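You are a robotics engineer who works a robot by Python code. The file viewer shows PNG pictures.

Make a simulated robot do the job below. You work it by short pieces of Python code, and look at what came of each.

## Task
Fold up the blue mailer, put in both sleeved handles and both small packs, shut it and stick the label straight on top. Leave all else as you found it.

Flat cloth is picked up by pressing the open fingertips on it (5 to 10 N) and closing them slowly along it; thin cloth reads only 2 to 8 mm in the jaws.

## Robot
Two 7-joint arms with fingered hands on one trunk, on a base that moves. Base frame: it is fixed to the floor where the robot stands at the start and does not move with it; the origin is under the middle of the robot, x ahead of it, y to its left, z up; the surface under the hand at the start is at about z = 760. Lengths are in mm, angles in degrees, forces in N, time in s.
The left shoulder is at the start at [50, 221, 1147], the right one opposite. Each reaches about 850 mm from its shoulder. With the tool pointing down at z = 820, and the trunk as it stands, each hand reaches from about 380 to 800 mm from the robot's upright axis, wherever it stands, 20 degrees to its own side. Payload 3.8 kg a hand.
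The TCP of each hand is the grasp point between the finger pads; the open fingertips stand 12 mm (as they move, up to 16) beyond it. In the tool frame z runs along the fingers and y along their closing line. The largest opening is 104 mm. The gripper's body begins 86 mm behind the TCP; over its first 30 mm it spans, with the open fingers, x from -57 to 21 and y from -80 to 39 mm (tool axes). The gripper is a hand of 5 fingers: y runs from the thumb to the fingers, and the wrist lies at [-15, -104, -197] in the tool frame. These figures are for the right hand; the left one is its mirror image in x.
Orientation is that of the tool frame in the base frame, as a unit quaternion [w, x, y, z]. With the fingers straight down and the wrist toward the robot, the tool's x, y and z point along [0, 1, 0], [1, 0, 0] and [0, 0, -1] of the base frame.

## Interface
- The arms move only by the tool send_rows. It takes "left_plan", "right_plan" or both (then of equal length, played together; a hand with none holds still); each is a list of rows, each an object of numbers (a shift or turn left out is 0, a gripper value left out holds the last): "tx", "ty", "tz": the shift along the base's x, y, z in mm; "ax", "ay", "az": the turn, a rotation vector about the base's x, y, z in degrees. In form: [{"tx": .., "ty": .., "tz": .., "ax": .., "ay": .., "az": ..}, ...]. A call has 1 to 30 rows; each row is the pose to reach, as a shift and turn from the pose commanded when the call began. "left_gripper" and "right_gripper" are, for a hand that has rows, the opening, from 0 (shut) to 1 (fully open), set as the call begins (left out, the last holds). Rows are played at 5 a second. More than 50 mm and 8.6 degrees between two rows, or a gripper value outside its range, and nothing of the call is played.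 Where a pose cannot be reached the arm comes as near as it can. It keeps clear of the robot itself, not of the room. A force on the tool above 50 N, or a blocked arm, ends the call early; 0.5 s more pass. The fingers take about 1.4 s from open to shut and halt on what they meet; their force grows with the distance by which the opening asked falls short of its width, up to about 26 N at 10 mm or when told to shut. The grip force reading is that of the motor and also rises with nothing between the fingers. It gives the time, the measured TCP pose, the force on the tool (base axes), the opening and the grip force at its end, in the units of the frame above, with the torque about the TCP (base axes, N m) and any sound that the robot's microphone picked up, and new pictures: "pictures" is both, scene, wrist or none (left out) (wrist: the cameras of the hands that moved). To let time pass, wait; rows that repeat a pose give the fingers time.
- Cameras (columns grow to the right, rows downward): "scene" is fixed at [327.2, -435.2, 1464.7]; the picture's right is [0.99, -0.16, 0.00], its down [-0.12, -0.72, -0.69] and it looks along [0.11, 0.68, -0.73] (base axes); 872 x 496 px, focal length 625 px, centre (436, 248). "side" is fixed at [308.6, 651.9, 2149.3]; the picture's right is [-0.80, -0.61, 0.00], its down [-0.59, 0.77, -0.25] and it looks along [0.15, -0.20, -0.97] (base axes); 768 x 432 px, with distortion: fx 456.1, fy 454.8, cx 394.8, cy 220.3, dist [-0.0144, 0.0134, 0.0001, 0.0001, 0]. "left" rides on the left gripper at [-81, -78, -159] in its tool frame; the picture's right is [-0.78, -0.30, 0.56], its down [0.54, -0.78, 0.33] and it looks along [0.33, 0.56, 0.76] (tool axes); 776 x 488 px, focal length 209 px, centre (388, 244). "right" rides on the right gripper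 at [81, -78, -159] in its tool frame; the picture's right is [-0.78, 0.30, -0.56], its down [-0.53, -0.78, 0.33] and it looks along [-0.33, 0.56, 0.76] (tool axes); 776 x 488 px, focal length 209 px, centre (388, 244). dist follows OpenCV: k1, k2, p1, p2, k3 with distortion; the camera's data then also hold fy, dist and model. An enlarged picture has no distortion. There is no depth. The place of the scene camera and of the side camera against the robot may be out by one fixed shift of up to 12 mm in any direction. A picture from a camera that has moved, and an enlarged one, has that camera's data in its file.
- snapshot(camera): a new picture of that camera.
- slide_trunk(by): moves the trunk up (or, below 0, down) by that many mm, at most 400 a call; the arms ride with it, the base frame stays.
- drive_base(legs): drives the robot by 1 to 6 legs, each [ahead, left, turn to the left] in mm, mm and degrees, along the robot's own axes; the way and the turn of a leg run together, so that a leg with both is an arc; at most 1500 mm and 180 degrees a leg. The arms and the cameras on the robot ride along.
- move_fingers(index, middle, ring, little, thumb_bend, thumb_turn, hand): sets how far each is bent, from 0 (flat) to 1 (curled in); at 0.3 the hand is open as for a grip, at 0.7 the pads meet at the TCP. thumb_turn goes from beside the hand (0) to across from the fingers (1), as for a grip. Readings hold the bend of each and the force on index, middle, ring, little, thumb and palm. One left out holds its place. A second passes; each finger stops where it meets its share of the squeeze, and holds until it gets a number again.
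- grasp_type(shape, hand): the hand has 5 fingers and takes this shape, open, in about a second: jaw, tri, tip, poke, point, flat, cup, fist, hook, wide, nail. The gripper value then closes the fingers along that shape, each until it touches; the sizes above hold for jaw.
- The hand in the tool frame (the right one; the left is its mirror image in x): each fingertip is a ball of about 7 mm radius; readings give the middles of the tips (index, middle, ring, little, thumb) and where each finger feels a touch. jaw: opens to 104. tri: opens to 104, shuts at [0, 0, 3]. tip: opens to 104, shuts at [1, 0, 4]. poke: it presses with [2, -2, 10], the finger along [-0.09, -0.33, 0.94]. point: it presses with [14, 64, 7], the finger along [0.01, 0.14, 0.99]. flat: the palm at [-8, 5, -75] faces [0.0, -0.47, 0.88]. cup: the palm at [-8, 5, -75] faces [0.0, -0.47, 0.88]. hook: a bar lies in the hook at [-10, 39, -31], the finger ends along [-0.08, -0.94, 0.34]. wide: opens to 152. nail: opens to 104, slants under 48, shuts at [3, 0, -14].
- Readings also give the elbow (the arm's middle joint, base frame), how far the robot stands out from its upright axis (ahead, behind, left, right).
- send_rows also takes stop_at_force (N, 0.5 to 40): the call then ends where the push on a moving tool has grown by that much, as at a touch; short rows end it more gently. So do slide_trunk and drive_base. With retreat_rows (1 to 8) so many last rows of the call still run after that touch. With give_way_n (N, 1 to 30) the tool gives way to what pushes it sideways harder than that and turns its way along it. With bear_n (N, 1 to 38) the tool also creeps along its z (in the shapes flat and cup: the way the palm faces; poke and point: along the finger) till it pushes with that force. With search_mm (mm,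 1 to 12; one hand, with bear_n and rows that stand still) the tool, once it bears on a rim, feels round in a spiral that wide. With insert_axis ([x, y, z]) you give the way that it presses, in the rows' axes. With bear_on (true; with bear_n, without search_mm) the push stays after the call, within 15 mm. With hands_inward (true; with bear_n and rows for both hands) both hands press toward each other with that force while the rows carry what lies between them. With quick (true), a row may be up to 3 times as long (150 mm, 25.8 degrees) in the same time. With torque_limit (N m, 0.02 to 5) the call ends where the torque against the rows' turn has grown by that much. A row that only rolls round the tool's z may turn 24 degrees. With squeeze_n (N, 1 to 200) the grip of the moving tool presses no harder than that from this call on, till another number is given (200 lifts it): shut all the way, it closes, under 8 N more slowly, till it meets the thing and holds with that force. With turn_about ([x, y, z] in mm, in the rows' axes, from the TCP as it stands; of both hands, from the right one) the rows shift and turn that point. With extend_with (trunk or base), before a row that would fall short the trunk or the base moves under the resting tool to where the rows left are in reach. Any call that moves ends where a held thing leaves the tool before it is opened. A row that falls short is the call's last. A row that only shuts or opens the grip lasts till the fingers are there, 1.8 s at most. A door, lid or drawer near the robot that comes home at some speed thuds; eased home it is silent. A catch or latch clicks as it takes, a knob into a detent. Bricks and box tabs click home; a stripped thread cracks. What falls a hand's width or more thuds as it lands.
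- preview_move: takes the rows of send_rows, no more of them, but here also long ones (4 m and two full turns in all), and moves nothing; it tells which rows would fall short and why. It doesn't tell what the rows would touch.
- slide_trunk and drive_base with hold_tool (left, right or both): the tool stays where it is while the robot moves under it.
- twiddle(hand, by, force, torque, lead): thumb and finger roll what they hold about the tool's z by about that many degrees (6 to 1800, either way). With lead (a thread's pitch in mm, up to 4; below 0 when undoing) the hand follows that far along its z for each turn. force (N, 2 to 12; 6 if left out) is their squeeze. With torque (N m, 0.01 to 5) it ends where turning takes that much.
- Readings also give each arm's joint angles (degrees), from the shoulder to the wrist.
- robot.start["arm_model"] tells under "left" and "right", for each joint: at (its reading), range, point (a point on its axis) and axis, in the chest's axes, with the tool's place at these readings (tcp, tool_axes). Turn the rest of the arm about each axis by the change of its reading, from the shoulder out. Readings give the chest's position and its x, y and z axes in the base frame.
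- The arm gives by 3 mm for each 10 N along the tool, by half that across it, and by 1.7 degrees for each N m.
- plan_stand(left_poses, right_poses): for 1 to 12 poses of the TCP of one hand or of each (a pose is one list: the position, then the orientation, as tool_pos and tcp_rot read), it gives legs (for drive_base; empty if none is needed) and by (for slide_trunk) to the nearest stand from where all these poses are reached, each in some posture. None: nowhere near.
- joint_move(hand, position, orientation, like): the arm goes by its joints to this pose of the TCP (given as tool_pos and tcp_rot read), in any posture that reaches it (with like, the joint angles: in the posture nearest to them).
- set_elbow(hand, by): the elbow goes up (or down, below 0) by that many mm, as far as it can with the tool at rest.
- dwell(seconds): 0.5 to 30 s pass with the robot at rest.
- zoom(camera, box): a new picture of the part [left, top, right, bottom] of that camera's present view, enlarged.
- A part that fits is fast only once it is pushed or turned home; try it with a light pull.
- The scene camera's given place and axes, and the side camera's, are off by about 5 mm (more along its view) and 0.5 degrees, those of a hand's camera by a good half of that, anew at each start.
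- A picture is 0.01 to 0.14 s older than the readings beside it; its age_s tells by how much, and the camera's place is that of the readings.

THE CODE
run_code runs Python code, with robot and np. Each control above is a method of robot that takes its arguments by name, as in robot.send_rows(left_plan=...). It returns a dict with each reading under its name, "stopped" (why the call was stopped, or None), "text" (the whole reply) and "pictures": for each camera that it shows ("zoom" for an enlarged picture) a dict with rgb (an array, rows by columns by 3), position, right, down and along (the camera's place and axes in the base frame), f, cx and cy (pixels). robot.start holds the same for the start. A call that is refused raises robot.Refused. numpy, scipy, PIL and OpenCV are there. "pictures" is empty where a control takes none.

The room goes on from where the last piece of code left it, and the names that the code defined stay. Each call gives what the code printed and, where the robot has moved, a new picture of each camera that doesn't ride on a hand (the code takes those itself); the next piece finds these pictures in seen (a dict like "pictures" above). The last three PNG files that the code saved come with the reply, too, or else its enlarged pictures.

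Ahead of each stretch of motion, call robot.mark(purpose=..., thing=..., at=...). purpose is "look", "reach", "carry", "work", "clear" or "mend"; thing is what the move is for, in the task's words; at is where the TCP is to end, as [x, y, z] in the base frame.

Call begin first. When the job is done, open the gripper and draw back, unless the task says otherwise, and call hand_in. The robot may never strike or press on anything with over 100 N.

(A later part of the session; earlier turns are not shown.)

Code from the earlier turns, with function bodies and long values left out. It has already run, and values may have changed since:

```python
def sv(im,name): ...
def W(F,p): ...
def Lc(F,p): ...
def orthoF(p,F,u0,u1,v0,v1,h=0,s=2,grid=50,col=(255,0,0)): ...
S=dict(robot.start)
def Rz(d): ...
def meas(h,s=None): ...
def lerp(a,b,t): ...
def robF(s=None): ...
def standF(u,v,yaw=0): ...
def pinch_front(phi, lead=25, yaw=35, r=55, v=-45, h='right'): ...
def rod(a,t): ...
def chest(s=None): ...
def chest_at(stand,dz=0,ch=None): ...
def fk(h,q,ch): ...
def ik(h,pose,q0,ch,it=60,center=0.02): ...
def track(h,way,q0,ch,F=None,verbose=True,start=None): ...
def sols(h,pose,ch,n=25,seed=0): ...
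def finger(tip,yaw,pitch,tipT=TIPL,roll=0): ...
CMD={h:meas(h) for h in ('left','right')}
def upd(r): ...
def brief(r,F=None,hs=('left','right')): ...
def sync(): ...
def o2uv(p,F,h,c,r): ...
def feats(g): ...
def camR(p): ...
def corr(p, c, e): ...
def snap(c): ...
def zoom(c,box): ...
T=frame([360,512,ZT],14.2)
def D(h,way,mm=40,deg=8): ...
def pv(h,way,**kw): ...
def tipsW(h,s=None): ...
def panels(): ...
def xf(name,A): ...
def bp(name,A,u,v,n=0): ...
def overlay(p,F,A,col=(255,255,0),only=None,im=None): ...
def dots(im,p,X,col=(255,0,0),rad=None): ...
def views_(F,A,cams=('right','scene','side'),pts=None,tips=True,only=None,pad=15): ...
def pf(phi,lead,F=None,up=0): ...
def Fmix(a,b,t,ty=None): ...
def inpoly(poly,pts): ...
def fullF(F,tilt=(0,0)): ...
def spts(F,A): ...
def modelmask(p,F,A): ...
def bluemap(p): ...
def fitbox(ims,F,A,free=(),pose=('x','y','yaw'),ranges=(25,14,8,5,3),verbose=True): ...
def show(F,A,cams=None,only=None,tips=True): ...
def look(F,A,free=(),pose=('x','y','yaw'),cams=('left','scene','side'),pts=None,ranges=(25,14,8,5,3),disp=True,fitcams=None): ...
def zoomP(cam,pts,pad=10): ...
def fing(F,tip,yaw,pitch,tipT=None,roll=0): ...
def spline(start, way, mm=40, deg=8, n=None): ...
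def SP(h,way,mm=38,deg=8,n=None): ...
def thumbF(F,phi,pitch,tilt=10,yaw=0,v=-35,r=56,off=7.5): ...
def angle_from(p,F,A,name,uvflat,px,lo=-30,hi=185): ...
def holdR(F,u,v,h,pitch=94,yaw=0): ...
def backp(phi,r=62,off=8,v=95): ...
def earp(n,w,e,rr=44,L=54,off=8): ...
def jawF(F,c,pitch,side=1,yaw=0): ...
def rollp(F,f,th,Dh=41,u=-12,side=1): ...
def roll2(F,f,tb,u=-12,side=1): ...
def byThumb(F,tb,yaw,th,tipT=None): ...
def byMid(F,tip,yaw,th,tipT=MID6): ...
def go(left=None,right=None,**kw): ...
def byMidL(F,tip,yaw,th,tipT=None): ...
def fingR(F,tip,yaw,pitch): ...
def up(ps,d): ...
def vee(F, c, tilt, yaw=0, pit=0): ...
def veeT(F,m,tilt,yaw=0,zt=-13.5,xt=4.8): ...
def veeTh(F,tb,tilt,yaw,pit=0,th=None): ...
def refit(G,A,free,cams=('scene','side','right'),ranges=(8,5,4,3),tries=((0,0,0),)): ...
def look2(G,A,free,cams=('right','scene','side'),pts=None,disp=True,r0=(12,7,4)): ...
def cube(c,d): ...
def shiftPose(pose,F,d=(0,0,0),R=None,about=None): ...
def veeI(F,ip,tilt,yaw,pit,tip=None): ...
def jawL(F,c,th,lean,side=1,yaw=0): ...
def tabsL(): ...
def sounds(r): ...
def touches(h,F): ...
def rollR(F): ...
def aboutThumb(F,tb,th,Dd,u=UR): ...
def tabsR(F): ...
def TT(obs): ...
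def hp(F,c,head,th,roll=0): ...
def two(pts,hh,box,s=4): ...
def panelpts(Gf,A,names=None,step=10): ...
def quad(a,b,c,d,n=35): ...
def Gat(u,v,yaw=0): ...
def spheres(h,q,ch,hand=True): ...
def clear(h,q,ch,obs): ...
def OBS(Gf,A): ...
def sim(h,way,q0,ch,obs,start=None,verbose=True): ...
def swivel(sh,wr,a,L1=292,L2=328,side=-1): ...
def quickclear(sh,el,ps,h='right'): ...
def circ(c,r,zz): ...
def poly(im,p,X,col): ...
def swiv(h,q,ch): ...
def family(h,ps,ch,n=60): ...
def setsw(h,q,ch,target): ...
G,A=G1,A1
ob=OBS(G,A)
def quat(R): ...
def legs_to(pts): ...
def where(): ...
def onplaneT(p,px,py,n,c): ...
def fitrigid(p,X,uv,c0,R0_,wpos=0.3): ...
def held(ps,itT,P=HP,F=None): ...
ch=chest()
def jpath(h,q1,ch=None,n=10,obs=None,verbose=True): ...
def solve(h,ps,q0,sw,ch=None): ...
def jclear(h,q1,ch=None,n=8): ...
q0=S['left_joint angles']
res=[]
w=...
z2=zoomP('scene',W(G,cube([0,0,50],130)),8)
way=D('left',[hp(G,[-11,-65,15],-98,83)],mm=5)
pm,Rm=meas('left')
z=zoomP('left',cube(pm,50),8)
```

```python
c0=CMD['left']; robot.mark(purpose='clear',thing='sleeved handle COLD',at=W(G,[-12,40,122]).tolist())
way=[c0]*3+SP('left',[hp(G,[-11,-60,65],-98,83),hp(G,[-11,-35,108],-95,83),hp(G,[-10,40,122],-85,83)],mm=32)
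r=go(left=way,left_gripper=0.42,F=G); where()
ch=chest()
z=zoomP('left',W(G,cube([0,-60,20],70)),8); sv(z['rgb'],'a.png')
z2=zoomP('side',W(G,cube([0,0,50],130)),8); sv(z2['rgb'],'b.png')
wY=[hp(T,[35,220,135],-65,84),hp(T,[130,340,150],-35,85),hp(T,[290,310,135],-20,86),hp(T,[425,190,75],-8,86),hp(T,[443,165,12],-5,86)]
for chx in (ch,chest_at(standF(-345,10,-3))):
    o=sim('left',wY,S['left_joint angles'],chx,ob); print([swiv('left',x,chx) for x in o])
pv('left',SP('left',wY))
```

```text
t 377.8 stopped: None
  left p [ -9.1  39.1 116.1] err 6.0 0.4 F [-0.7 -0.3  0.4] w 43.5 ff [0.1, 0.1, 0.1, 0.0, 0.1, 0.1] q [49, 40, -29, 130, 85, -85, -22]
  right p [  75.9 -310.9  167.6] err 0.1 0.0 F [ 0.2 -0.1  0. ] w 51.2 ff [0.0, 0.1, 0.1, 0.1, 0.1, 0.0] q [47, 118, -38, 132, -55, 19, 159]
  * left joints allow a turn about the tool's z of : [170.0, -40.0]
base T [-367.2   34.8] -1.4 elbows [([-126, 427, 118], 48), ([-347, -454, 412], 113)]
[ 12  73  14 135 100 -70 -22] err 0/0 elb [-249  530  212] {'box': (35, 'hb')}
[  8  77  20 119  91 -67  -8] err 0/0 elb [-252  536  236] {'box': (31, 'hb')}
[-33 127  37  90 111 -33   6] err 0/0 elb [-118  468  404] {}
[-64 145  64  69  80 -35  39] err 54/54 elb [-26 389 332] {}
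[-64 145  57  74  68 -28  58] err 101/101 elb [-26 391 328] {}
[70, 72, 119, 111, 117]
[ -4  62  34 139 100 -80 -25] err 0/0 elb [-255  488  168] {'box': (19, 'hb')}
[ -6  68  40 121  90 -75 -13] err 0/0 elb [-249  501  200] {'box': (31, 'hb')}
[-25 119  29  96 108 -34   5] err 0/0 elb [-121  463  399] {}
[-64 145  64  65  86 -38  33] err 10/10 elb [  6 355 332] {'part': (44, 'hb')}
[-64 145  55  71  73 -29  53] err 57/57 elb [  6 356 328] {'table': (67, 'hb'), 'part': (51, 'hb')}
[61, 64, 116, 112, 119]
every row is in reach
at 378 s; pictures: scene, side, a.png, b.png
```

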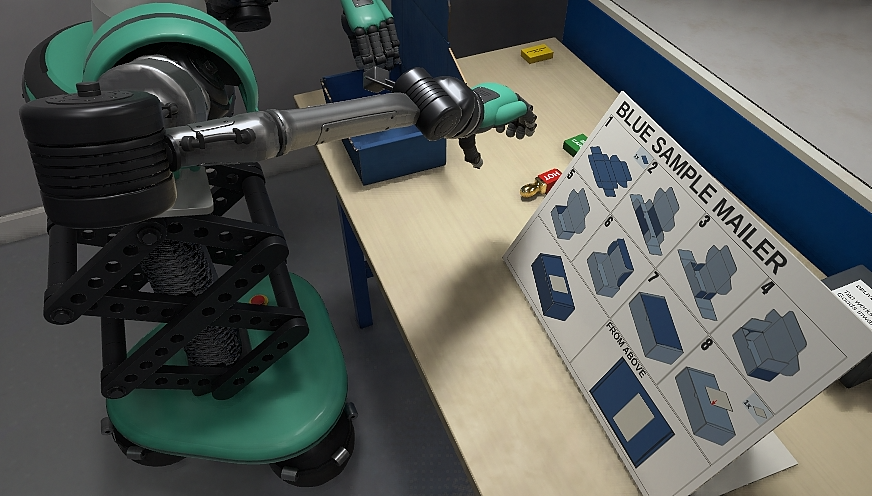

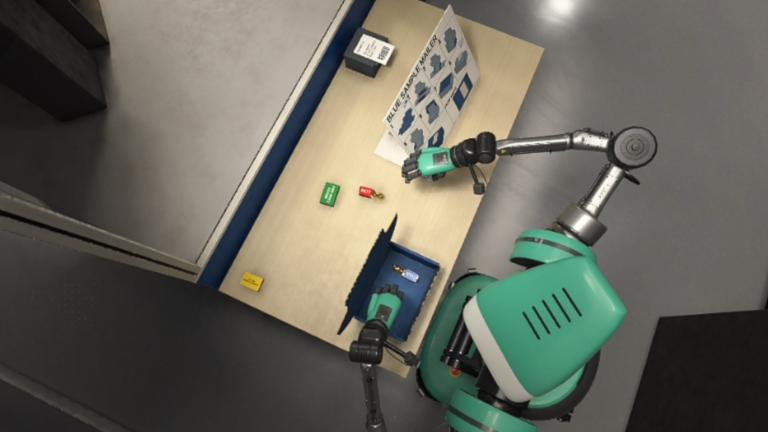

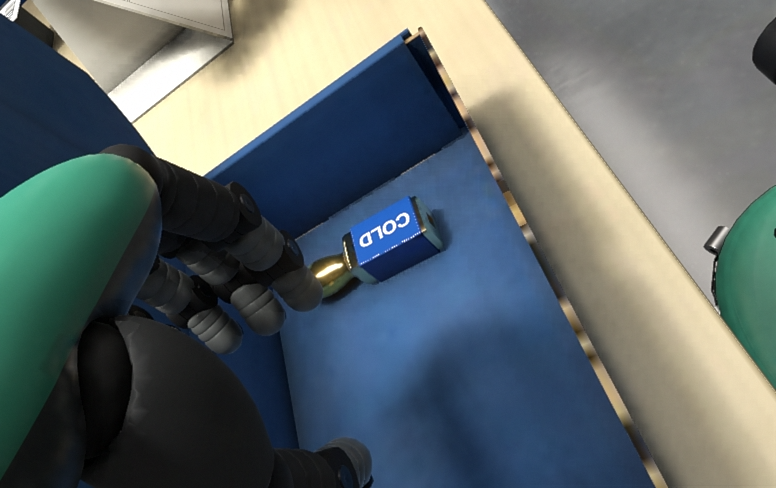

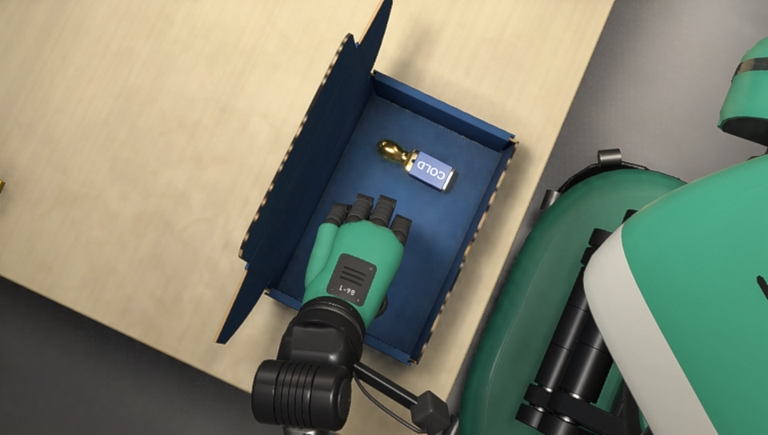

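```python
BP=np.array([[u,v,h] for u in (-90,100) for v in (-185,185) for h in (0,300)],float)
G1,A1=look2(G,A,('front','back','lid'),cams=('left','scene','side'),pts=BP,disp=False); G,A=G1,A1; ob=OBS(G,A)
for c,hd,sw in (([105,-205,125],5,85),([110,-210,115],10,85),([120,-205,110],15,90)):
    psR=hp(T,c,hd,85); qR1=solve('right',psR,[100,70,-85,125,55,-65,55],sw); print(c,qR1.round(),jclear('right',qR1,n=14))
    wR=[hp(T,[190,-235,105],-25,88),hp(T,[230,-232,85],-65,92),hp(T,[236,-228,62],-84,92),hp(T,[236,-227,14],-84,92)]
    o=sim('right',wR,qR1,ch,ob); print([swiv('right',x,ch) for x in o])
jpath('right',qR1)
```

```text
fit T [28.3 24.2  0. ] yaw -2.4 {'front': 87.8, 'back': 85.2, 'lid': 3.4} n 585 med 0.87 inl 0.53
[105, -205, 125] [ 87.  81. -68. 137.  59. -68.  54.] 29
[ 89  62 -72 117  48 -87  75] err 0/0 elb [-141 -440  260] {'box': (17, 'cam'), 'stand': (64, 'hb')}
[ 100   43  -86   93   54 -104  109] err 0/0 elb [ -65 -375  278] {'box': (34, 'wr'), 'stand': (64, 'hb')}
[ 103   35  -93   81   61 -108  125] err 0/0 elb [ -42 -342  285] {'box': (59, 'wr')}
[ 101   34  -98   80   62 -102  128] err 0/0 elb [ -39 -337  274] {'box': (38, 'fa'), 'table': (52, 'hb')}
[82, 87, 92, 96]
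[110, -210, 115] [ 81.  83. -64. 135.  60. -63.  47.] 22
[ 86  61 -69 117  47 -89  74] err 0/0 elb [-141 -439  252] {'box': (20, 'cam'), 'stand': (64, 'hb')}
[  99   43  -84   93   53 -105  108] err 0/0 elb [ -65 -375  273] {'box': (34, 'wr'), 'stand': (64, 'hb')}
[ 102   35  -91   81   60 -108  125] err 0/0 elb [ -42 -342  281] {'box': (59, 'wr')}
[ 101   34  -97   80   61 -102  128] err 0/0 elb [ -40 -337  272] {'box': (38, 'fa'), 'table': (52, 'hb')}
[80, 85, 91, 95]
[120, -205, 110] [ 97.  82. -82. 132.  64. -58.  41.] 17
[ 96  62 -79 117  50 -85  77] err 0/0 elb [-141 -442  275] {'box': (20, 'cam'), 'stand': (64, 'hb')}
[ 103   43  -89   93   56 -103  109] err 0/0 elb [ -65 -375  287] {'box': (34, 'wr'), 'stand': (64, 'hb')}
[ 104   35  -95   81   63 -107  126] err 0/0 elb [ -42 -342  290] {'box': (59, 'wr')}
[ 102   34 -100   80   63 -101  129] err 0/0 elb [ -39 -336  278] {'box': (39, 'fa'), 'table': (52, 'hb')}
[85, 89, 93, 97]
  [ 114 -261  196] z [ 0.41  0.27 -0.87] elb [-348 -464  390] tips 54 {}
  [ 135 -255  222] z [ 0.53  0.33 -0.78] elb [-344 -471  371] tips 56 {}
  [ 155 -257  240] z [ 0.63  0.34 -0.7 ] elb [-338 -476  352] tips 50 {}
  [ 172 -264  248] z [ 0.69  0.31 -0.66] elb [-328 -480  335] tips 39 {}
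  [ 185 -270  242] z [ 0.7   0.26 -0.66] elb [-316 -483  321] tips 28 {}
  [ 191 -270  224] z [ 0.67  0.21 -0.71] elb [-302 -485  308] tips 24 {'stand': (58, 'hb')}
  [ 189 -263  197] z [ 0.58  0.17 -0.8 ] elb [-286 -485  299] tips 31 {'stand': (53, 'hb')}
  [ 178 -248  166] z [ 0.45  0.13 -0.89] elb [-268 -484  293] tips 46 {}
  [ 154 -227  136] z [ 0.27  0.08 -0.96] elb [-250 -482  289] tips 65 {}
  [ 120 -205  110] z [ 0.08  0.02 -1.  ] elb [-231 -478  289] tips 64 {'box': (33, 'hb')}
at 378 s; pictures: 1037_zoom.png, 1039_zoom.png, 1041_zoom.png
```

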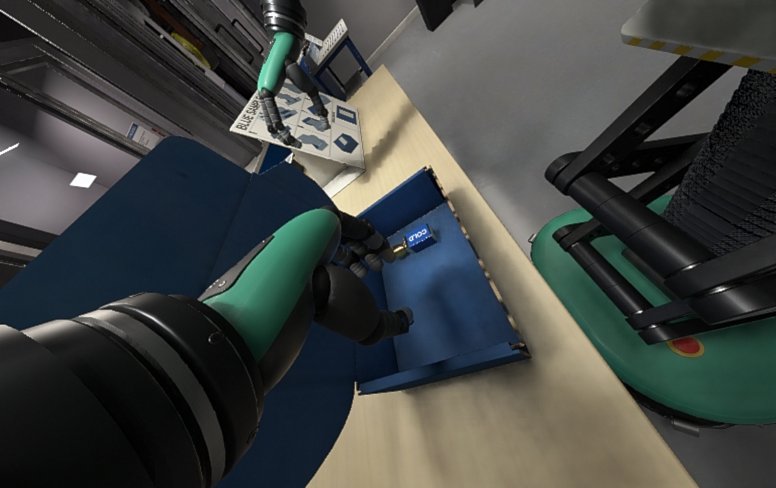

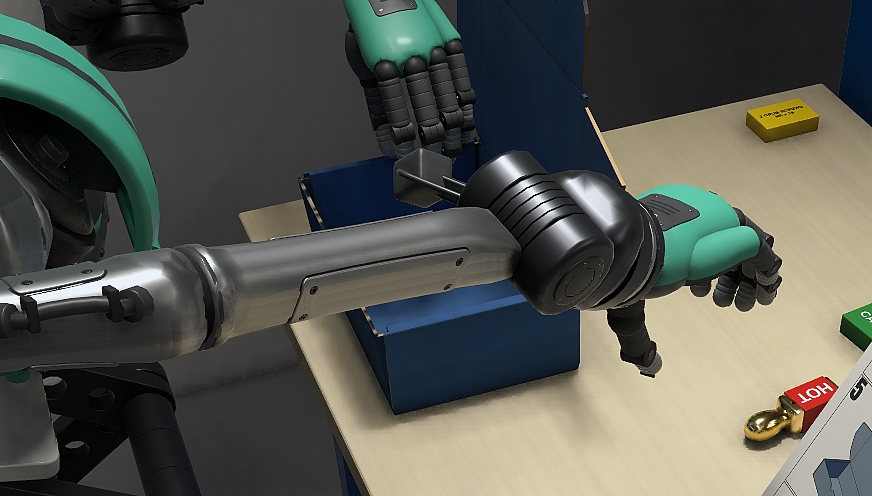

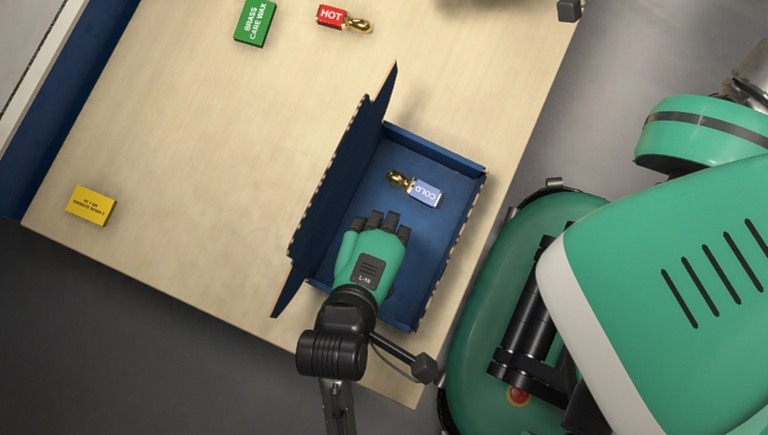

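```python
psR=hp(T,[100,-212,128],5,85); qR1=solve('right',psR,[100,70,-85,125,55,-65,55],84); print(qR1.round(),jclear('right',qR1,n=14))
robot.mark(purpose='reach',thing='sleeved handle HOT',at=W(T,[236,-227,14]).tolist())
r=upd(robot.joint_move(hand='right',position=psR[0].tolist(),orientation=quat(psR[1]),like=qR1.tolist())); sync(); brief(r,T); where()
ch=chest()
wR=[hp(T,[170,-255,125],-8,86),hp(T,[228,-250,105],-42,90),hp(T,[238,-232,68],-84,92)]
o=sim('right',wR+[hp(T,[236,-227,14],-84,92)],S['right_joint angles'],ch,ob); print([swiv('right',x,ch) for x in o])
pv('right',SP('right',wR+[hp(T,[236,-227,14],-84,92)]))
for nm,wY in [('1',[hp(T,[35,210,122],-60,84),hp(T,[125,320,110],-25,82),hp(T,[290,300,100],-15,84),hp(T,[425,190,70],-8,86),hp(T,[443,165,12],-5,86)]),
           ('2',[hp(T,[35,210,122],-62,84),hp(T,[130,310,105],-30,85),hp(T,[290,290,90],-20,86),hp(T,[425,185,65],-12,86),hp(T,[443,165,12],-8,86)])]:
    print(nm); o=sim('left',wY,S['left_joint angles'],ch,ob); print([swiv('left',x,ch) for x in o]); pv('left',SP('left',wY))
```

```text
[ 77.  83. -57. 138.  59. -69.  53.] 28
t 381.0 stopped: None
  left p [ 22.6  73.7 116. ] err 0.0 0.0 F [ 0.4 -0.3  0.3] w 43.5 ff [0.0, 0.1, 0.0, 0.0, 0.0, 0.0] q [48, 40, -29, 130, 84, -85, -22]
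  right p [ 100.3 -212.1  126.4] err 0.0 0.0 F [-0.4  0.5  0.4] w 51.2 ff [0.1, 0.0, 0.0, 0.0, 0.0, 0.0] q [70, 82, -51, 138, 59, -69, 52]
base T [-367.2   34.8] -1.4 elbows [([-125, 426, 121], 48), ([-238, -476, 277], 84)]
[ 74  72 -54 123  53 -76  55] err 0/0 elb [-195 -464  255] {'box': (53, 'hb'), 'stand': (48, 'hb')}
[ 86  51 -66 103  43 -98  82] err 0/0 elb [-102 -406  243] {'box': (46, 'cam'), 'stand': (46, 'hb')}
[  99   35  -87   81   57 -110  123] err 0/0 elb [ -44 -342  274] {'box': (55, 'wr'), 'stand': (59, 'hb')}
[  98   34  -94   79   59 -103  127] err 0/0 elb [ -41 -337  266] {'box': (36, 'fa'), 'table': (52, 'hb')}
[79, 75, 87, 92]
every row is in reach
1
[  9  73  13 138  94 -65 -15] err 0/0 elb [-254  532  215] {'box': (33, 'hb')}
[ -1  69  22 128  73 -62   7] err 0/0 elb [-272  529  201] {'box': (29, 'hb')}
[ 61  51 -32  94  55 -69  12] err 0/0 elb [-116  462  179] {'box': (58, 'cam')}
[ 84  17 -47  46  42 -60  13] err 0/0 elb [ -5 308 219] {'box': (63, 'fa'), 'part': (37, 'hb')}
[ 88   5 -49  23  40 -48  12] err 0/0 elb [  4 247 231] {'box': (15, 'fa'), 'table': (52, 'hb'), 'part': (20, 'hb')}
[72, 69, 57, 49, 49]
every row is in reach
2
[ 10  73  11 137  95 -66 -17] err 0/0 elb [-251  532  215] {'box': (33, 'hb')}
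[  7  77  12 125  79 -59   4] err 0/0 elb [-253  536  234] {'box': (25, 'hb')}
[ 62  49 -34  91  59 -70   6] err 0/0 elb [-108  456  178] {'box': (53, 'cam')}
[ 85  16 -47  44  45 -59   7] err 0/0 elb [ -4 306 219] {'box': (63, 'fa'), 'part': (36, 'hb')}
[ 88   5 -49  21  44 -47   6] err 0/0 elb [  4 246 234] {'box': (16, 'fa'), 'table': (52, 'hb'), 'part': (19, 'hb')}
[72, 76, 56, 49, 48]
every row is in reach
at 381 s; pictures: scene, side
```

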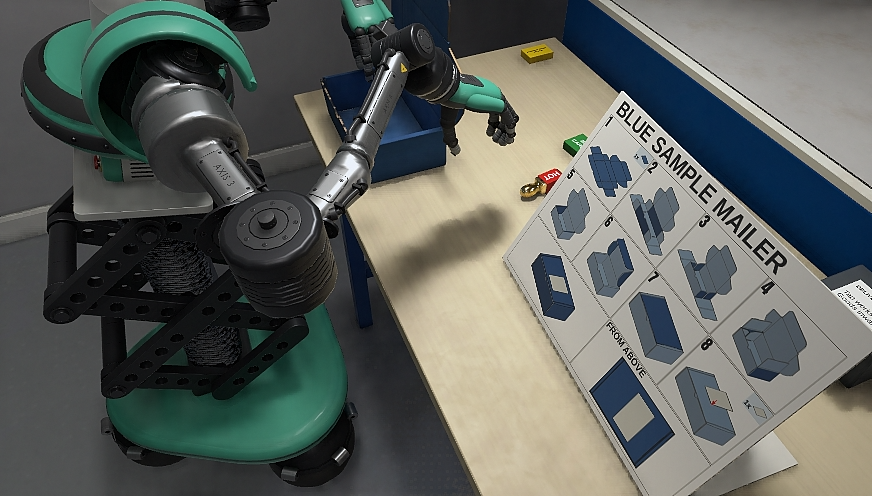

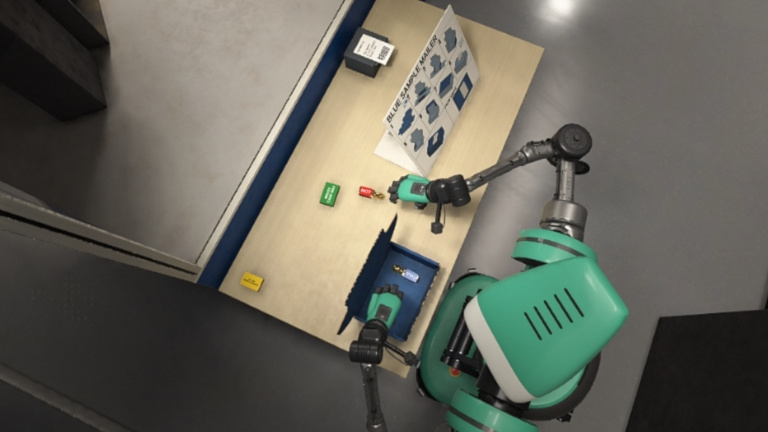

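```python
wY=[hp(T,[22,220,122],-60,84),hp(T,[112,335,108],-27,83),hp(T,[290,305,95],-17,85),hp(T,[424,192,62],-12,86)]
wl=SP('left',wY,mm=42); wr=SP('right',wR,n=len(wl)); print(len(wl))
robot.mark(purpose='reach',thing='sleeved handle HOT and small yellow pack',at=W(T,[443,165,12]).tolist())
r=go(left=wl,right=wr,left_gripper=0.75,right_gripper=0.47,F=T); where()
for h in ('left','right'): print(clear(h,S[h+'_joint angles'],chest(),ob))
zl=zoomP('left',W(T,cube([443,165,10],55)),8); sv(orthoF(zl,T,385,505,105,225,h=14.5,s=5,grid=20),'a.png')
zr=zoomP('right',W(T,cube([220,-227,12],60)),8); sv(orthoF(zr,T,160,290,-290,-165,h=25,s=5,grid=20),'b.png')
zg=zoomP('right',W(T,cube([344,-176,12],55)),8); sv(orthoF(zg,T,285,405,-236,-116,h=17.5,s=5,grid=20),'c.png')
```

```text
17
t 384.9 stopped: None
  left p [423.8 190.9  68.5] err 6.6 0.4 F [-0.7  0.3  0. ] w 79.4 ff [0.0, 0.0, 0.0, 0.0, 0.0, 0.1] q [82, 14, -36, 46, 37, -62, 4]
  right p [ 237.6 -232.1   69.7] err 1.7 0.4 F [ 0.5  0.3 -0.2] w 49.5 ff [0.0, 0.1, 0.0, 0.0, 0.1, 0.0] q [92, 34, -75, 81, 48, -116, 119]
  * left joints allow a turn about the tool's z of : [20.0, -50.0]
  * right joints allow a turn about the tool's z of : [70.0, -210.0]
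base T [-367.3   34.9] -1.4 elbows [([-6, 301, 206], 39), ([-46, -341, 242], 77)]
{'box': (57, 'fa'), 'stand': (473, 'cam'), 'disp': (738, 'cam'), 'table': (110, 'hb'), 'part': (38, 'hb')}
{'box': (57, 'fa'), 'stand': (79, 'hb'), 'disp': (367, 'hb'), 'table': (108, 'hb'), 'part': (177, 'cam')}
at 385 s; pictures: scene, side, a.png, b.png, c.png
```

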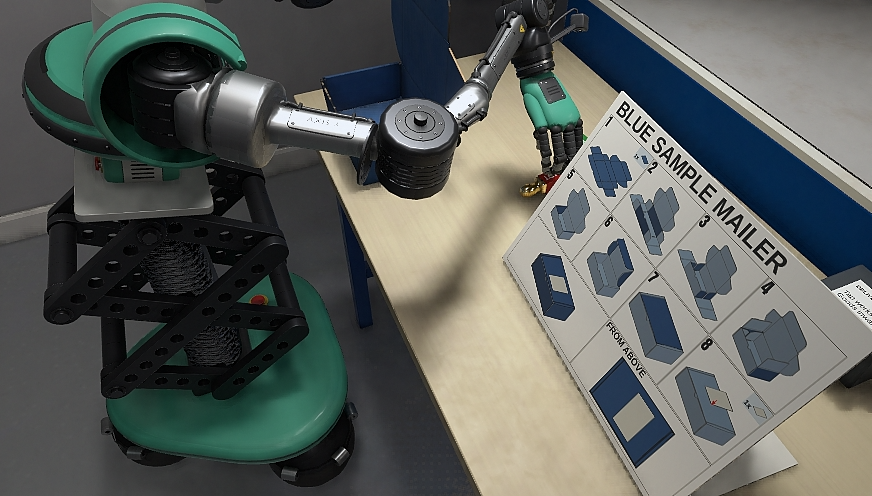

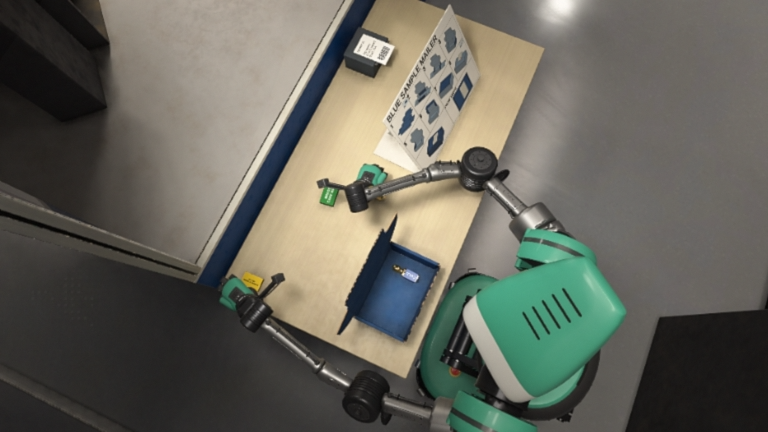

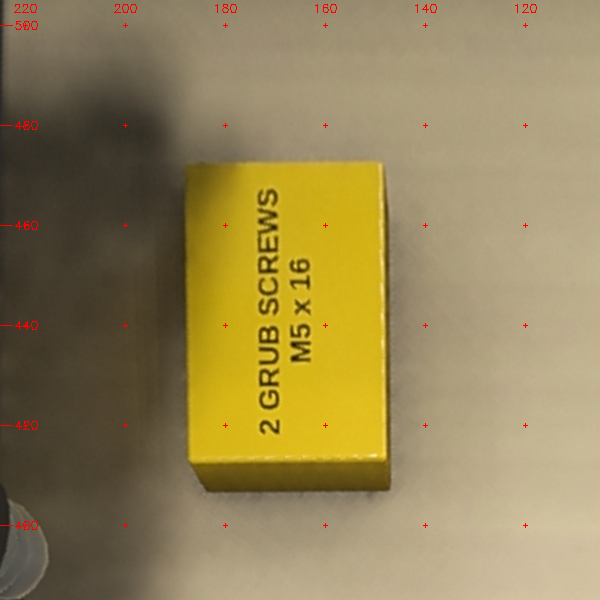

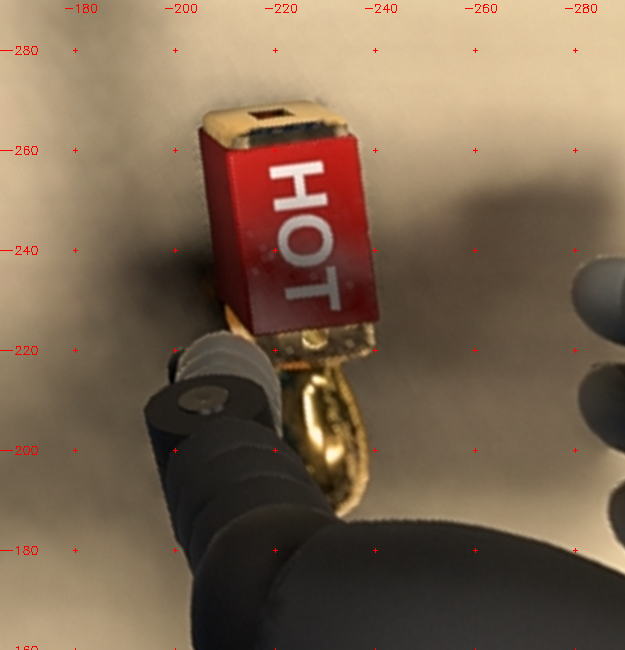

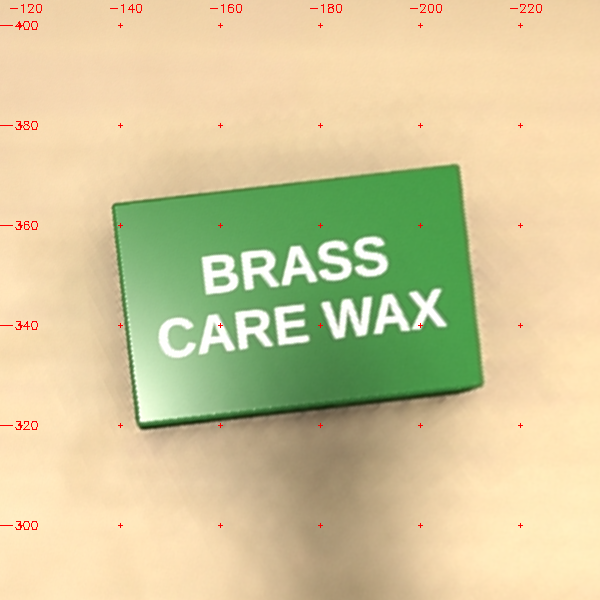

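```python
sync()
gy=hp(T,[443,166.5,13],-10,88.5); gh=hp(T,[240,-226.5,16],-83.5,91)
wl=SP('left',[hp(T,[441,169,38],-10,88.5),gy],n=6); wr=SP('right',[hp(T,[240,-227,42],-83.5,91),gh],n=6)
o=sim('left',[wl[-1]],S['left_joint angles'],chest(),ob); pv('left',wl)
r=go(left=wl+[gy],right=wr+[gh],F=T); where()
print(Lc(T,tipsW('left')).round(1)); print(Lc(T,tipsW('right')).round(1)); print(clear('left',S['left_joint angles'],chest(),OBS(G,A)))
z=zoomP('left',W(T,cube([443,165,10],55)),8); sv(z['rgb'],'a.png')
z=zoomP('right',W(T,cube([230,-227,12],50)),8); sv(z['rgb'],'b.png')
```

```text
[ 95  -2 -39   4  41 -45  -5] err 9/9 elb [  7 214 267] {'box': (10, 'fa'), 'table': (51, 'hb'), 'part': (22, 'hb')}
left hand would fall short: row 5, 6 (row 5: the arm is stretched; short by 9.0 mm and 0.0 degrees; the last pose is in reach with the trunk moved by -100.0 mm; with extend_with the robot looks for a place from which the rows are in reach)
t 387.3 stopped: None
  left p [439.4 168.9  20.4] err 8.5 0.2 F [-0.9 -0.6  0.6] w 79.4 ff [0.0, 0.0, 0.0, 0.0, 0.1, 0.0] q [92, 1, -37, 12, 38, -49, -3]
  right p [ 238.5 -225.3   18. ] err 2.8 0.3 F [-0.3  1.1 -0.2] w 49.5 ff [0.0, 0.0, 0.1, 0.1, 0.0, 0.0] q [90, 33, -82, 79, 49, -109, 122]
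  * left hand out of reach, approached as far as the arm can : row 6 (row 6: the arm is stretched; short by 9.0 mm and 0.0 degrees)
  * left joints allow a turn about the tool's z of : [0.0, -20.0]
  * right joints allow a turn about the tool's z of : [60.0, -210.0]
base T [-367.2   34.8] -1.4 elbows [([7, 230, 254], 36), ([-44, -333, 234], 82)]
[[483.7 154.6  17.3]
 [487.1 172.4  17.3]
 [491.2 187.7  21. ]
 [490.7 202.2  34.7]
 [392.6 176.9  16.3]]
[[ 248.7 -256.9   13.5]
 [ 231.3 -258.6   13.3]
 [ 214.7 -260.    18. ]
 [ 200.3 -264.9   29.4]
 [ 234.4 -193.3   16. ]]
{'box': (12, 'fa'), 'stand': (457, 'cam'), 'disp': (703, 'cam'), 'table': (59, 'hb'), 'part': (19, 'hb')}
at 387 s; pictures: scene, side, a.png, b.png
```

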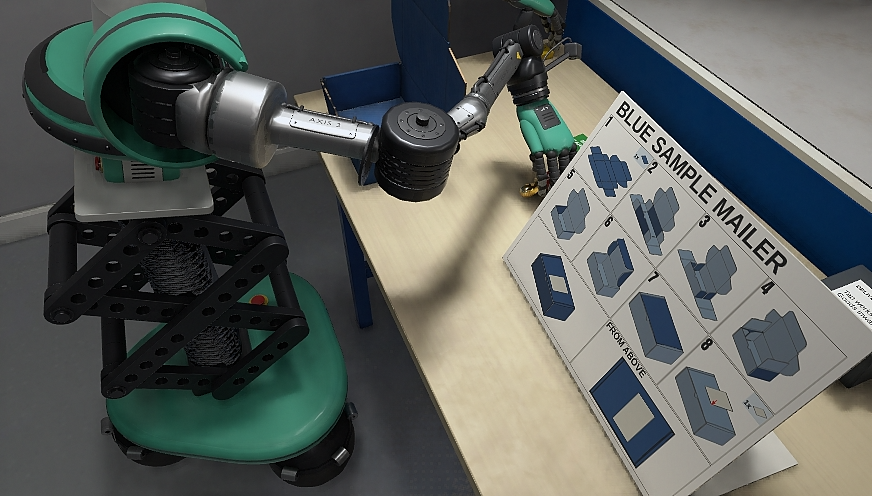

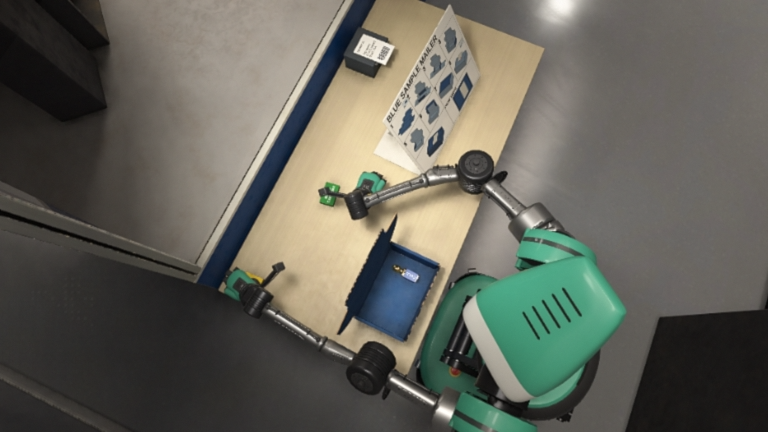

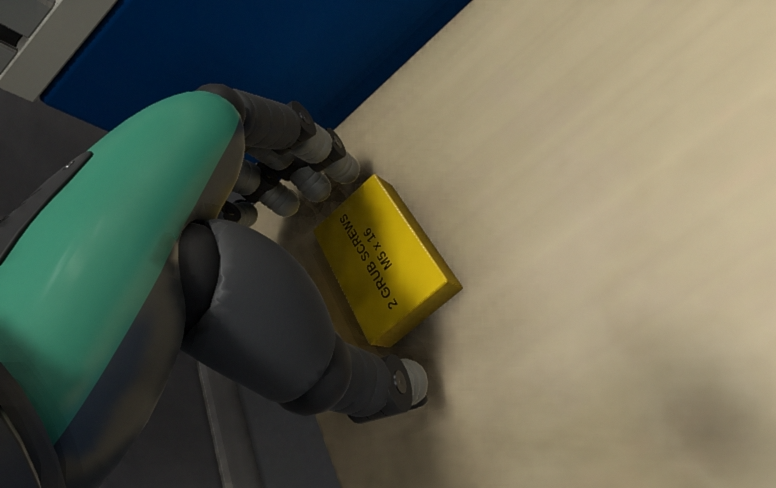

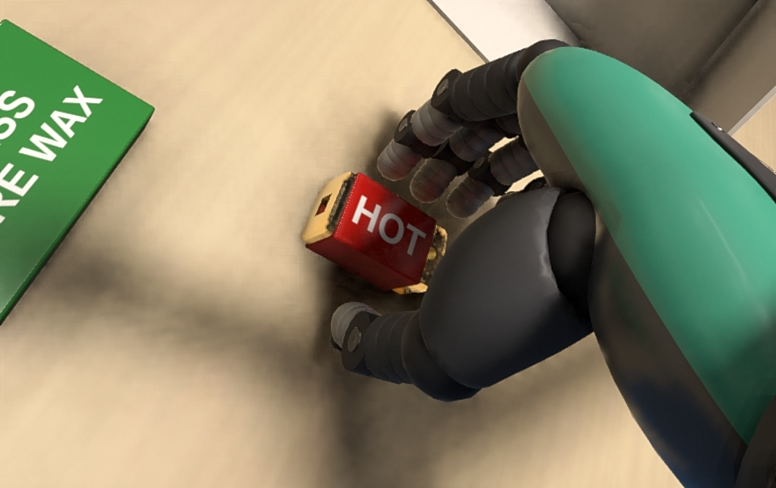

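```python
print(Lc(T,CMD['left'][0]),Lc(T,meas('left')[0]))
CMD['left']=meas('left')
for u,th in ((439,87.5),(437,87.5),(435,87.5),(437,86.5),(434,88)):
    print(u,th,end=' '); pv('left',D('left',[hp(T,[u,168,12.5],-10,th)],mm=4))
```

```text
[443.  166.5  13. ] [439.44963684 168.85919189  20.4       ]
439 87.5 every row is in reach
437 87.5 every row is in reach
435 87.5 every row is in reach
437 86.5 every row is in reach
434 88 every row is in reach
at 387 s; pictures: scene, side
```

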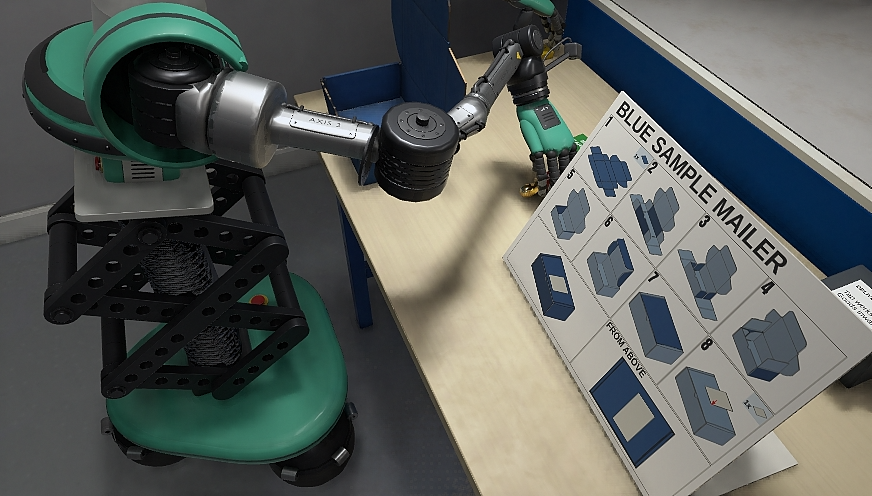

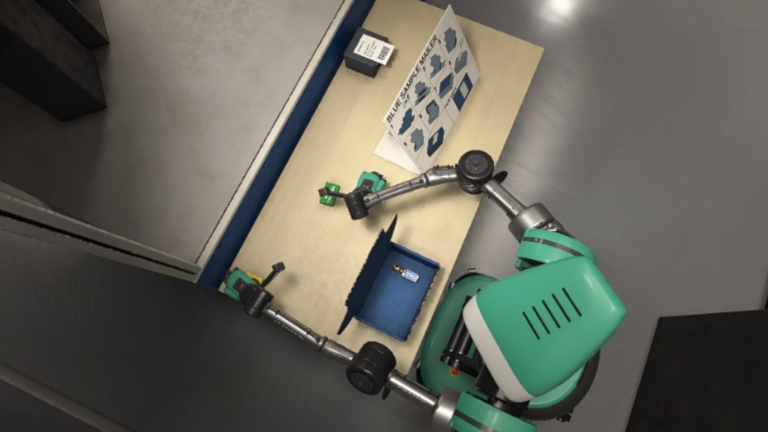

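```python
wl=D('left',[hp(T,[438.5,168,12],-10,87.5)],mm=3)
wl=wl+[wl[-1]]*2
r=go(left=wl,right=[CMD['right']]*len(wl),right_gripper=0.0,squeeze_n=28,stop_at_force=5,F=T)
print(Lc(T,tipsW('left')).round(1)); touches('right',T)
z=zoomP('left',W(T,cube([443,165,10],55)),8); sv(z['rgb'],'a.png')
z=zoomP('right',W(T,cube([230,-227,12],50)),8); sv(z['rgb'],'b.png')
```

```text
t 388.8 stopped: None
  left p [438.6 167.6  10.7] err 1.4 0.3 F [ 0.9 -0.4  3.2] w 79.2 ff [0.0, 0.1, 0.0, 0.0, 2.2, 0.2] q [88, 4, -40, 21, 39, -50, 1]
  right p [ 238.2 -225.5   17.7] err 2.7 0.3 F [-0.7 -0.8 -0.7] w 25.5 ff [3.8, 1.2, 1.4, 0.0, 6.5, 0.1] q [90, 33, -82, 79, 49, -109, 122]
  * left_mean force : [0.2, -0.32, 1.94]
  * left_touch : [None, None, None, None, [-3.7, -53.1, 10.8]]
  * right_mean force : [-0.17, -0.63, 0.3]
  * right_touch : [[6.0, 14.1, 4.0], [-11.5, 12.8, 3.5], [-23.3, 12.4, 1.0], None, [0.5, -13.4, 3.4]]
  * left joints allow a turn about the tool's z of : [0.0, -20.0]
  * right joints allow a turn about the tool's z of : [60.0, -210.0]
[[483.  153.4   8.4]
 [486.3 171.2   8.3]
 [490.3 186.6  12. ]
 [489.6 201.1  25.6]
 [391.9 175.6   5.8]]
right touch [[245.7, -238.8, 13.4], [228.1, -239.4, 14.0], [216.4, -240.4, 16.5], None, [237.1, -212.1, 14.6]]
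at 389 s; pictures: scene, side, a.png, b.png
```

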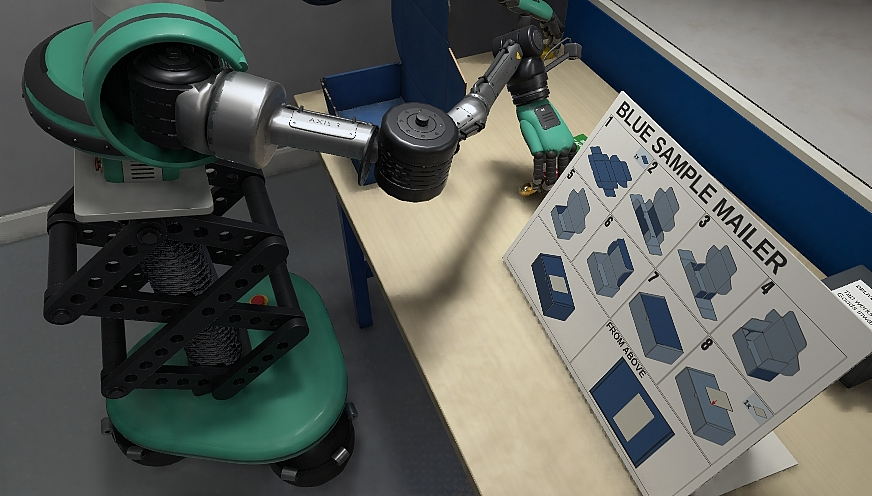

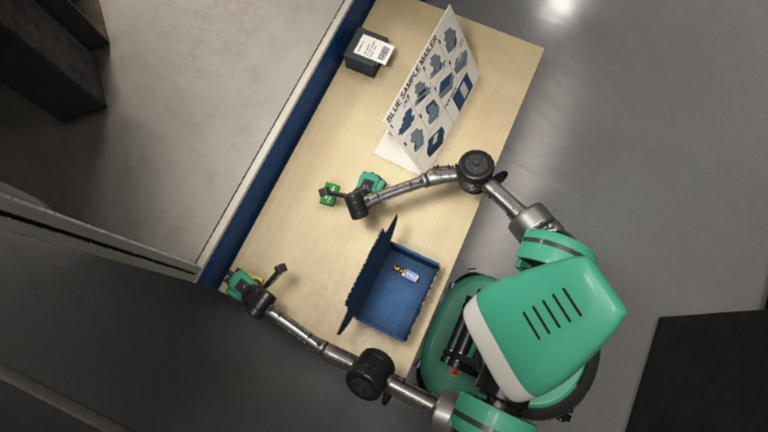

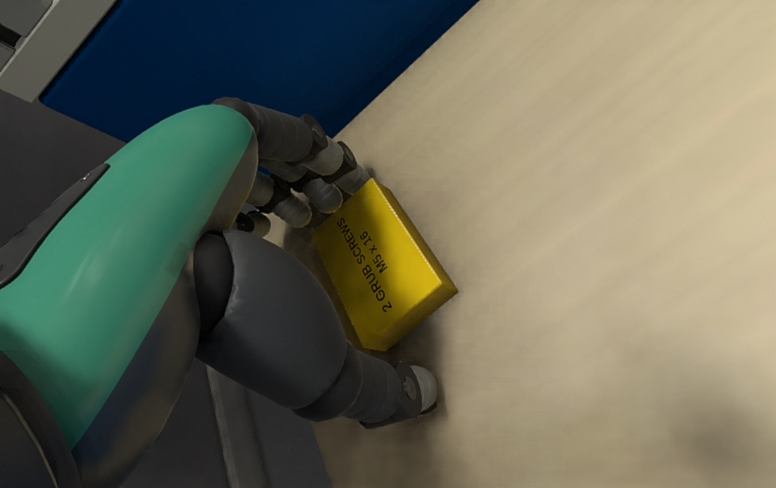

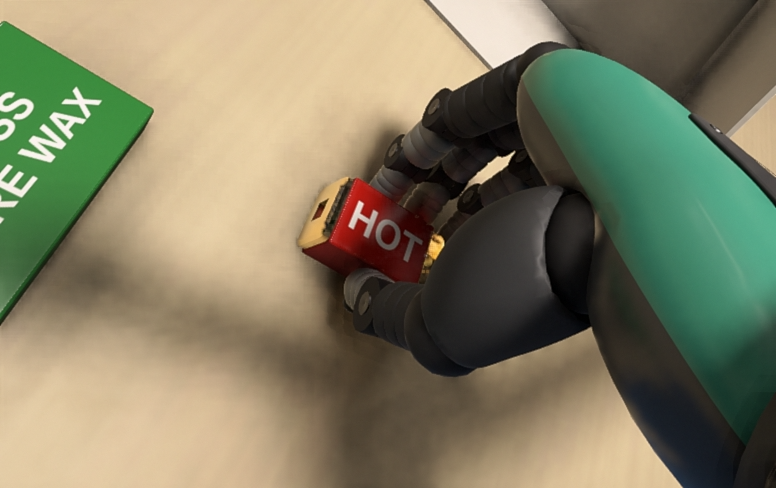

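```python
c=up(CMD['left'],2.2)
r=go(left=[c]*6,left_gripper=0.0,squeeze_n=16,F=T)
print(Lc(T,tipsW('left')).round(1)); touches('left',T)
z=zoomP('left',W(T,cube([443,165,10],55)),8); sv(z['rgb'],'a.png')
```

```text
t 391.2 stopped: None
  left p [437.4 168.5  14. ] err 1.2 0.1 F [-0.2  0.3 -0.9] w 53.0 ff [8.5, 6.0, 0.6, 0.0, 14.9, 0.0] q [87, 5, -40, 23, 39, -51, 2]
  right p [ 238.6 -225.5   17.7] err 2.4 0.3 F [-0.6  0.7 -0.9] w 22.2 ff [9.2, 4.8, 2.1, 0.0, 15.4, 0.0] q [90, 33, -82, 79, 49, -109, 122]
  * left_mean force : [0.04, -0.02, 0.1]
  * left_touch : [[-5.8, 30.6, 3.3], [9.8, 28.0, 4.2], [22.1, 26.9, -0.3], None, [0.7, -29.7, 3.1]]
  * right_mean force : [-0.61, 0.1, 0.32]
  * right_touch : [[6.6, 14.2, 4.6], [-10.3, 14.1, 3.9], [-22.6, 12.0, 0.7], None, [0.7, -13.3, 2.0]]
  * left joints allow a turn about the tool's z of : [0.0, -30.0]
[[471.5 156.   11.6]
 [471.9 173.3  10.9]
 [469.5 190.8  15. ]
 [481.1 204.5  27.2]
 [403.  174.1  10.3]]
left touch [[466.6, 157.4, 12.1], [466.8, 173.2, 11.1], [467.7, 185.5, 15.5], None, [408.4, 174.3, 9.6]]
at 391 s; pictures: scene, side, a.png
```

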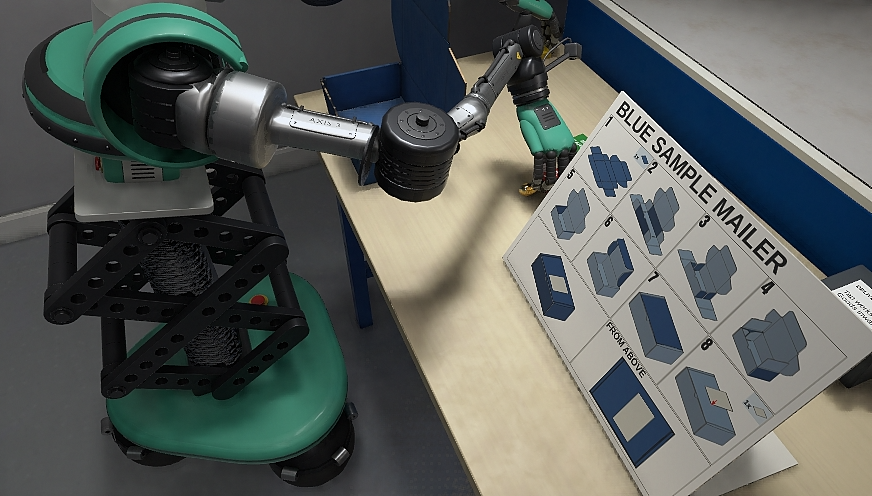

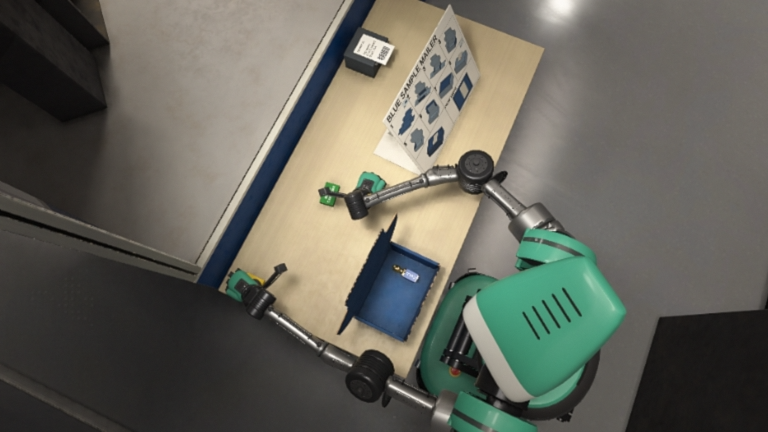

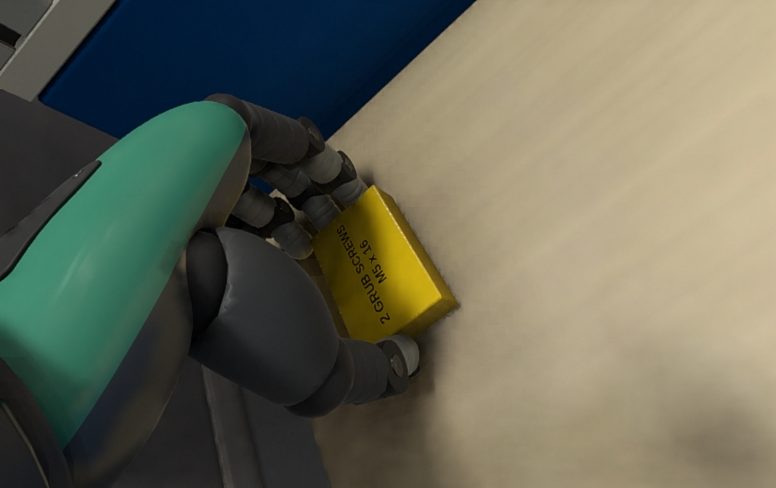

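```python
pm,Rm=meas('right'); hotT=(Rm.T@(W(T,[243,-226,12.5])-pm), Rm.T@T['R']@Rz(186.5))
pm,Rm=meas('left'); yelT=(Rm.T@(W(T,[437.5,168,7.5])-pm), Rm.T@T['R']@Rz(0))
z2=zoomP('side',W(G,cube([0,0,50],130)),8); sv(orthoF(z2,G,-100,100,-140,140,h=28,s=3,grid=20),'a.png')
ch=chest()
wR=[hp(T,[238,-229,60],-80,90),hp(T,[226,-250,100],-42,88),hp(T,[165,-255,112],-5,86),hp(T,[70,-215,115],35,85),hp(G,[-12,-80,115],70,85),hp(G,[-10,40,105],88,84),hp(G,[-10,58,50],90,82),hp(G,[-10,60,20],90,82)]
o=sim('right',wR,S['right_joint angles'],ch,ob); print([swiv('right',x,ch) for x in o]); print(len(SP('right',wR[:-1],mm=42)))
wY=[hp(T,[428,180,50],-12,87),hp(T,[300,300,92],-17,85),hp(T,[130,338,105],-27,84)]
o=sim('left',wY,S['left_joint angles'],ch,ob); print([swiv('left',x,ch) for x in o])
```

```text
[ 100   36  -89   83   55 -109  121] err 0/0 elb [ -44 -343  273] {'box': (40, 'fa')}
[108  54 -94 104  53 -89  92] err 0/0 elb [-104 -414  302] {'box': (45, 'wr'), 'stand': (56, 'hb')}
[102  77 -86 123  57 -67  57] err 0/0 elb [-206 -471  291] {'box': (39, 'cam'), 'stand': (46, 'hb')}
[ 94  94 -78 135  87 -49   6] err 0/0 elb [-291 -484  297] {'box': (35, 'hb'), 'stand': (60, 'hb')}
[ 90  70 -73 139  91 -54  -2] err 0/0 elb [-179 -459  270] {'box': (4, 'hb')}
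[ 88  42 -75 124  89 -58  -9] err 0/0 elb [ -70 -371  235] {'box': (39, 'hb')}
[ 81  39 -78 121  83 -52 -14] err 0/0 elb [ -73 -360  202] {'box': (35, 'hb')}
[ 78  39 -79 119  80 -50 -16] err 0/0 elb [ -77 -358  187] {'box': (18, 'hb'), 'table': (60, 'hb')}
[89, 92, 89, 90, 85, 77, 75, 74]
24
[ 84  12 -41  39  40 -59   4] err 0/0 elb [ -2 286 213] {'box': (47, 'fa'), 'part': (31, 'hb')}
[ 63  48 -32  90  56 -70   7] err 0/0 elb [-106  453  173] {'part': (57, 'hb')}
[ 31 106 -24 124  97 -33   3] err 0/0 elb [-268  535  368] {'box': (62, 'cam')}
[42, 55, 107]
at 391 s; pictures: a.png
```

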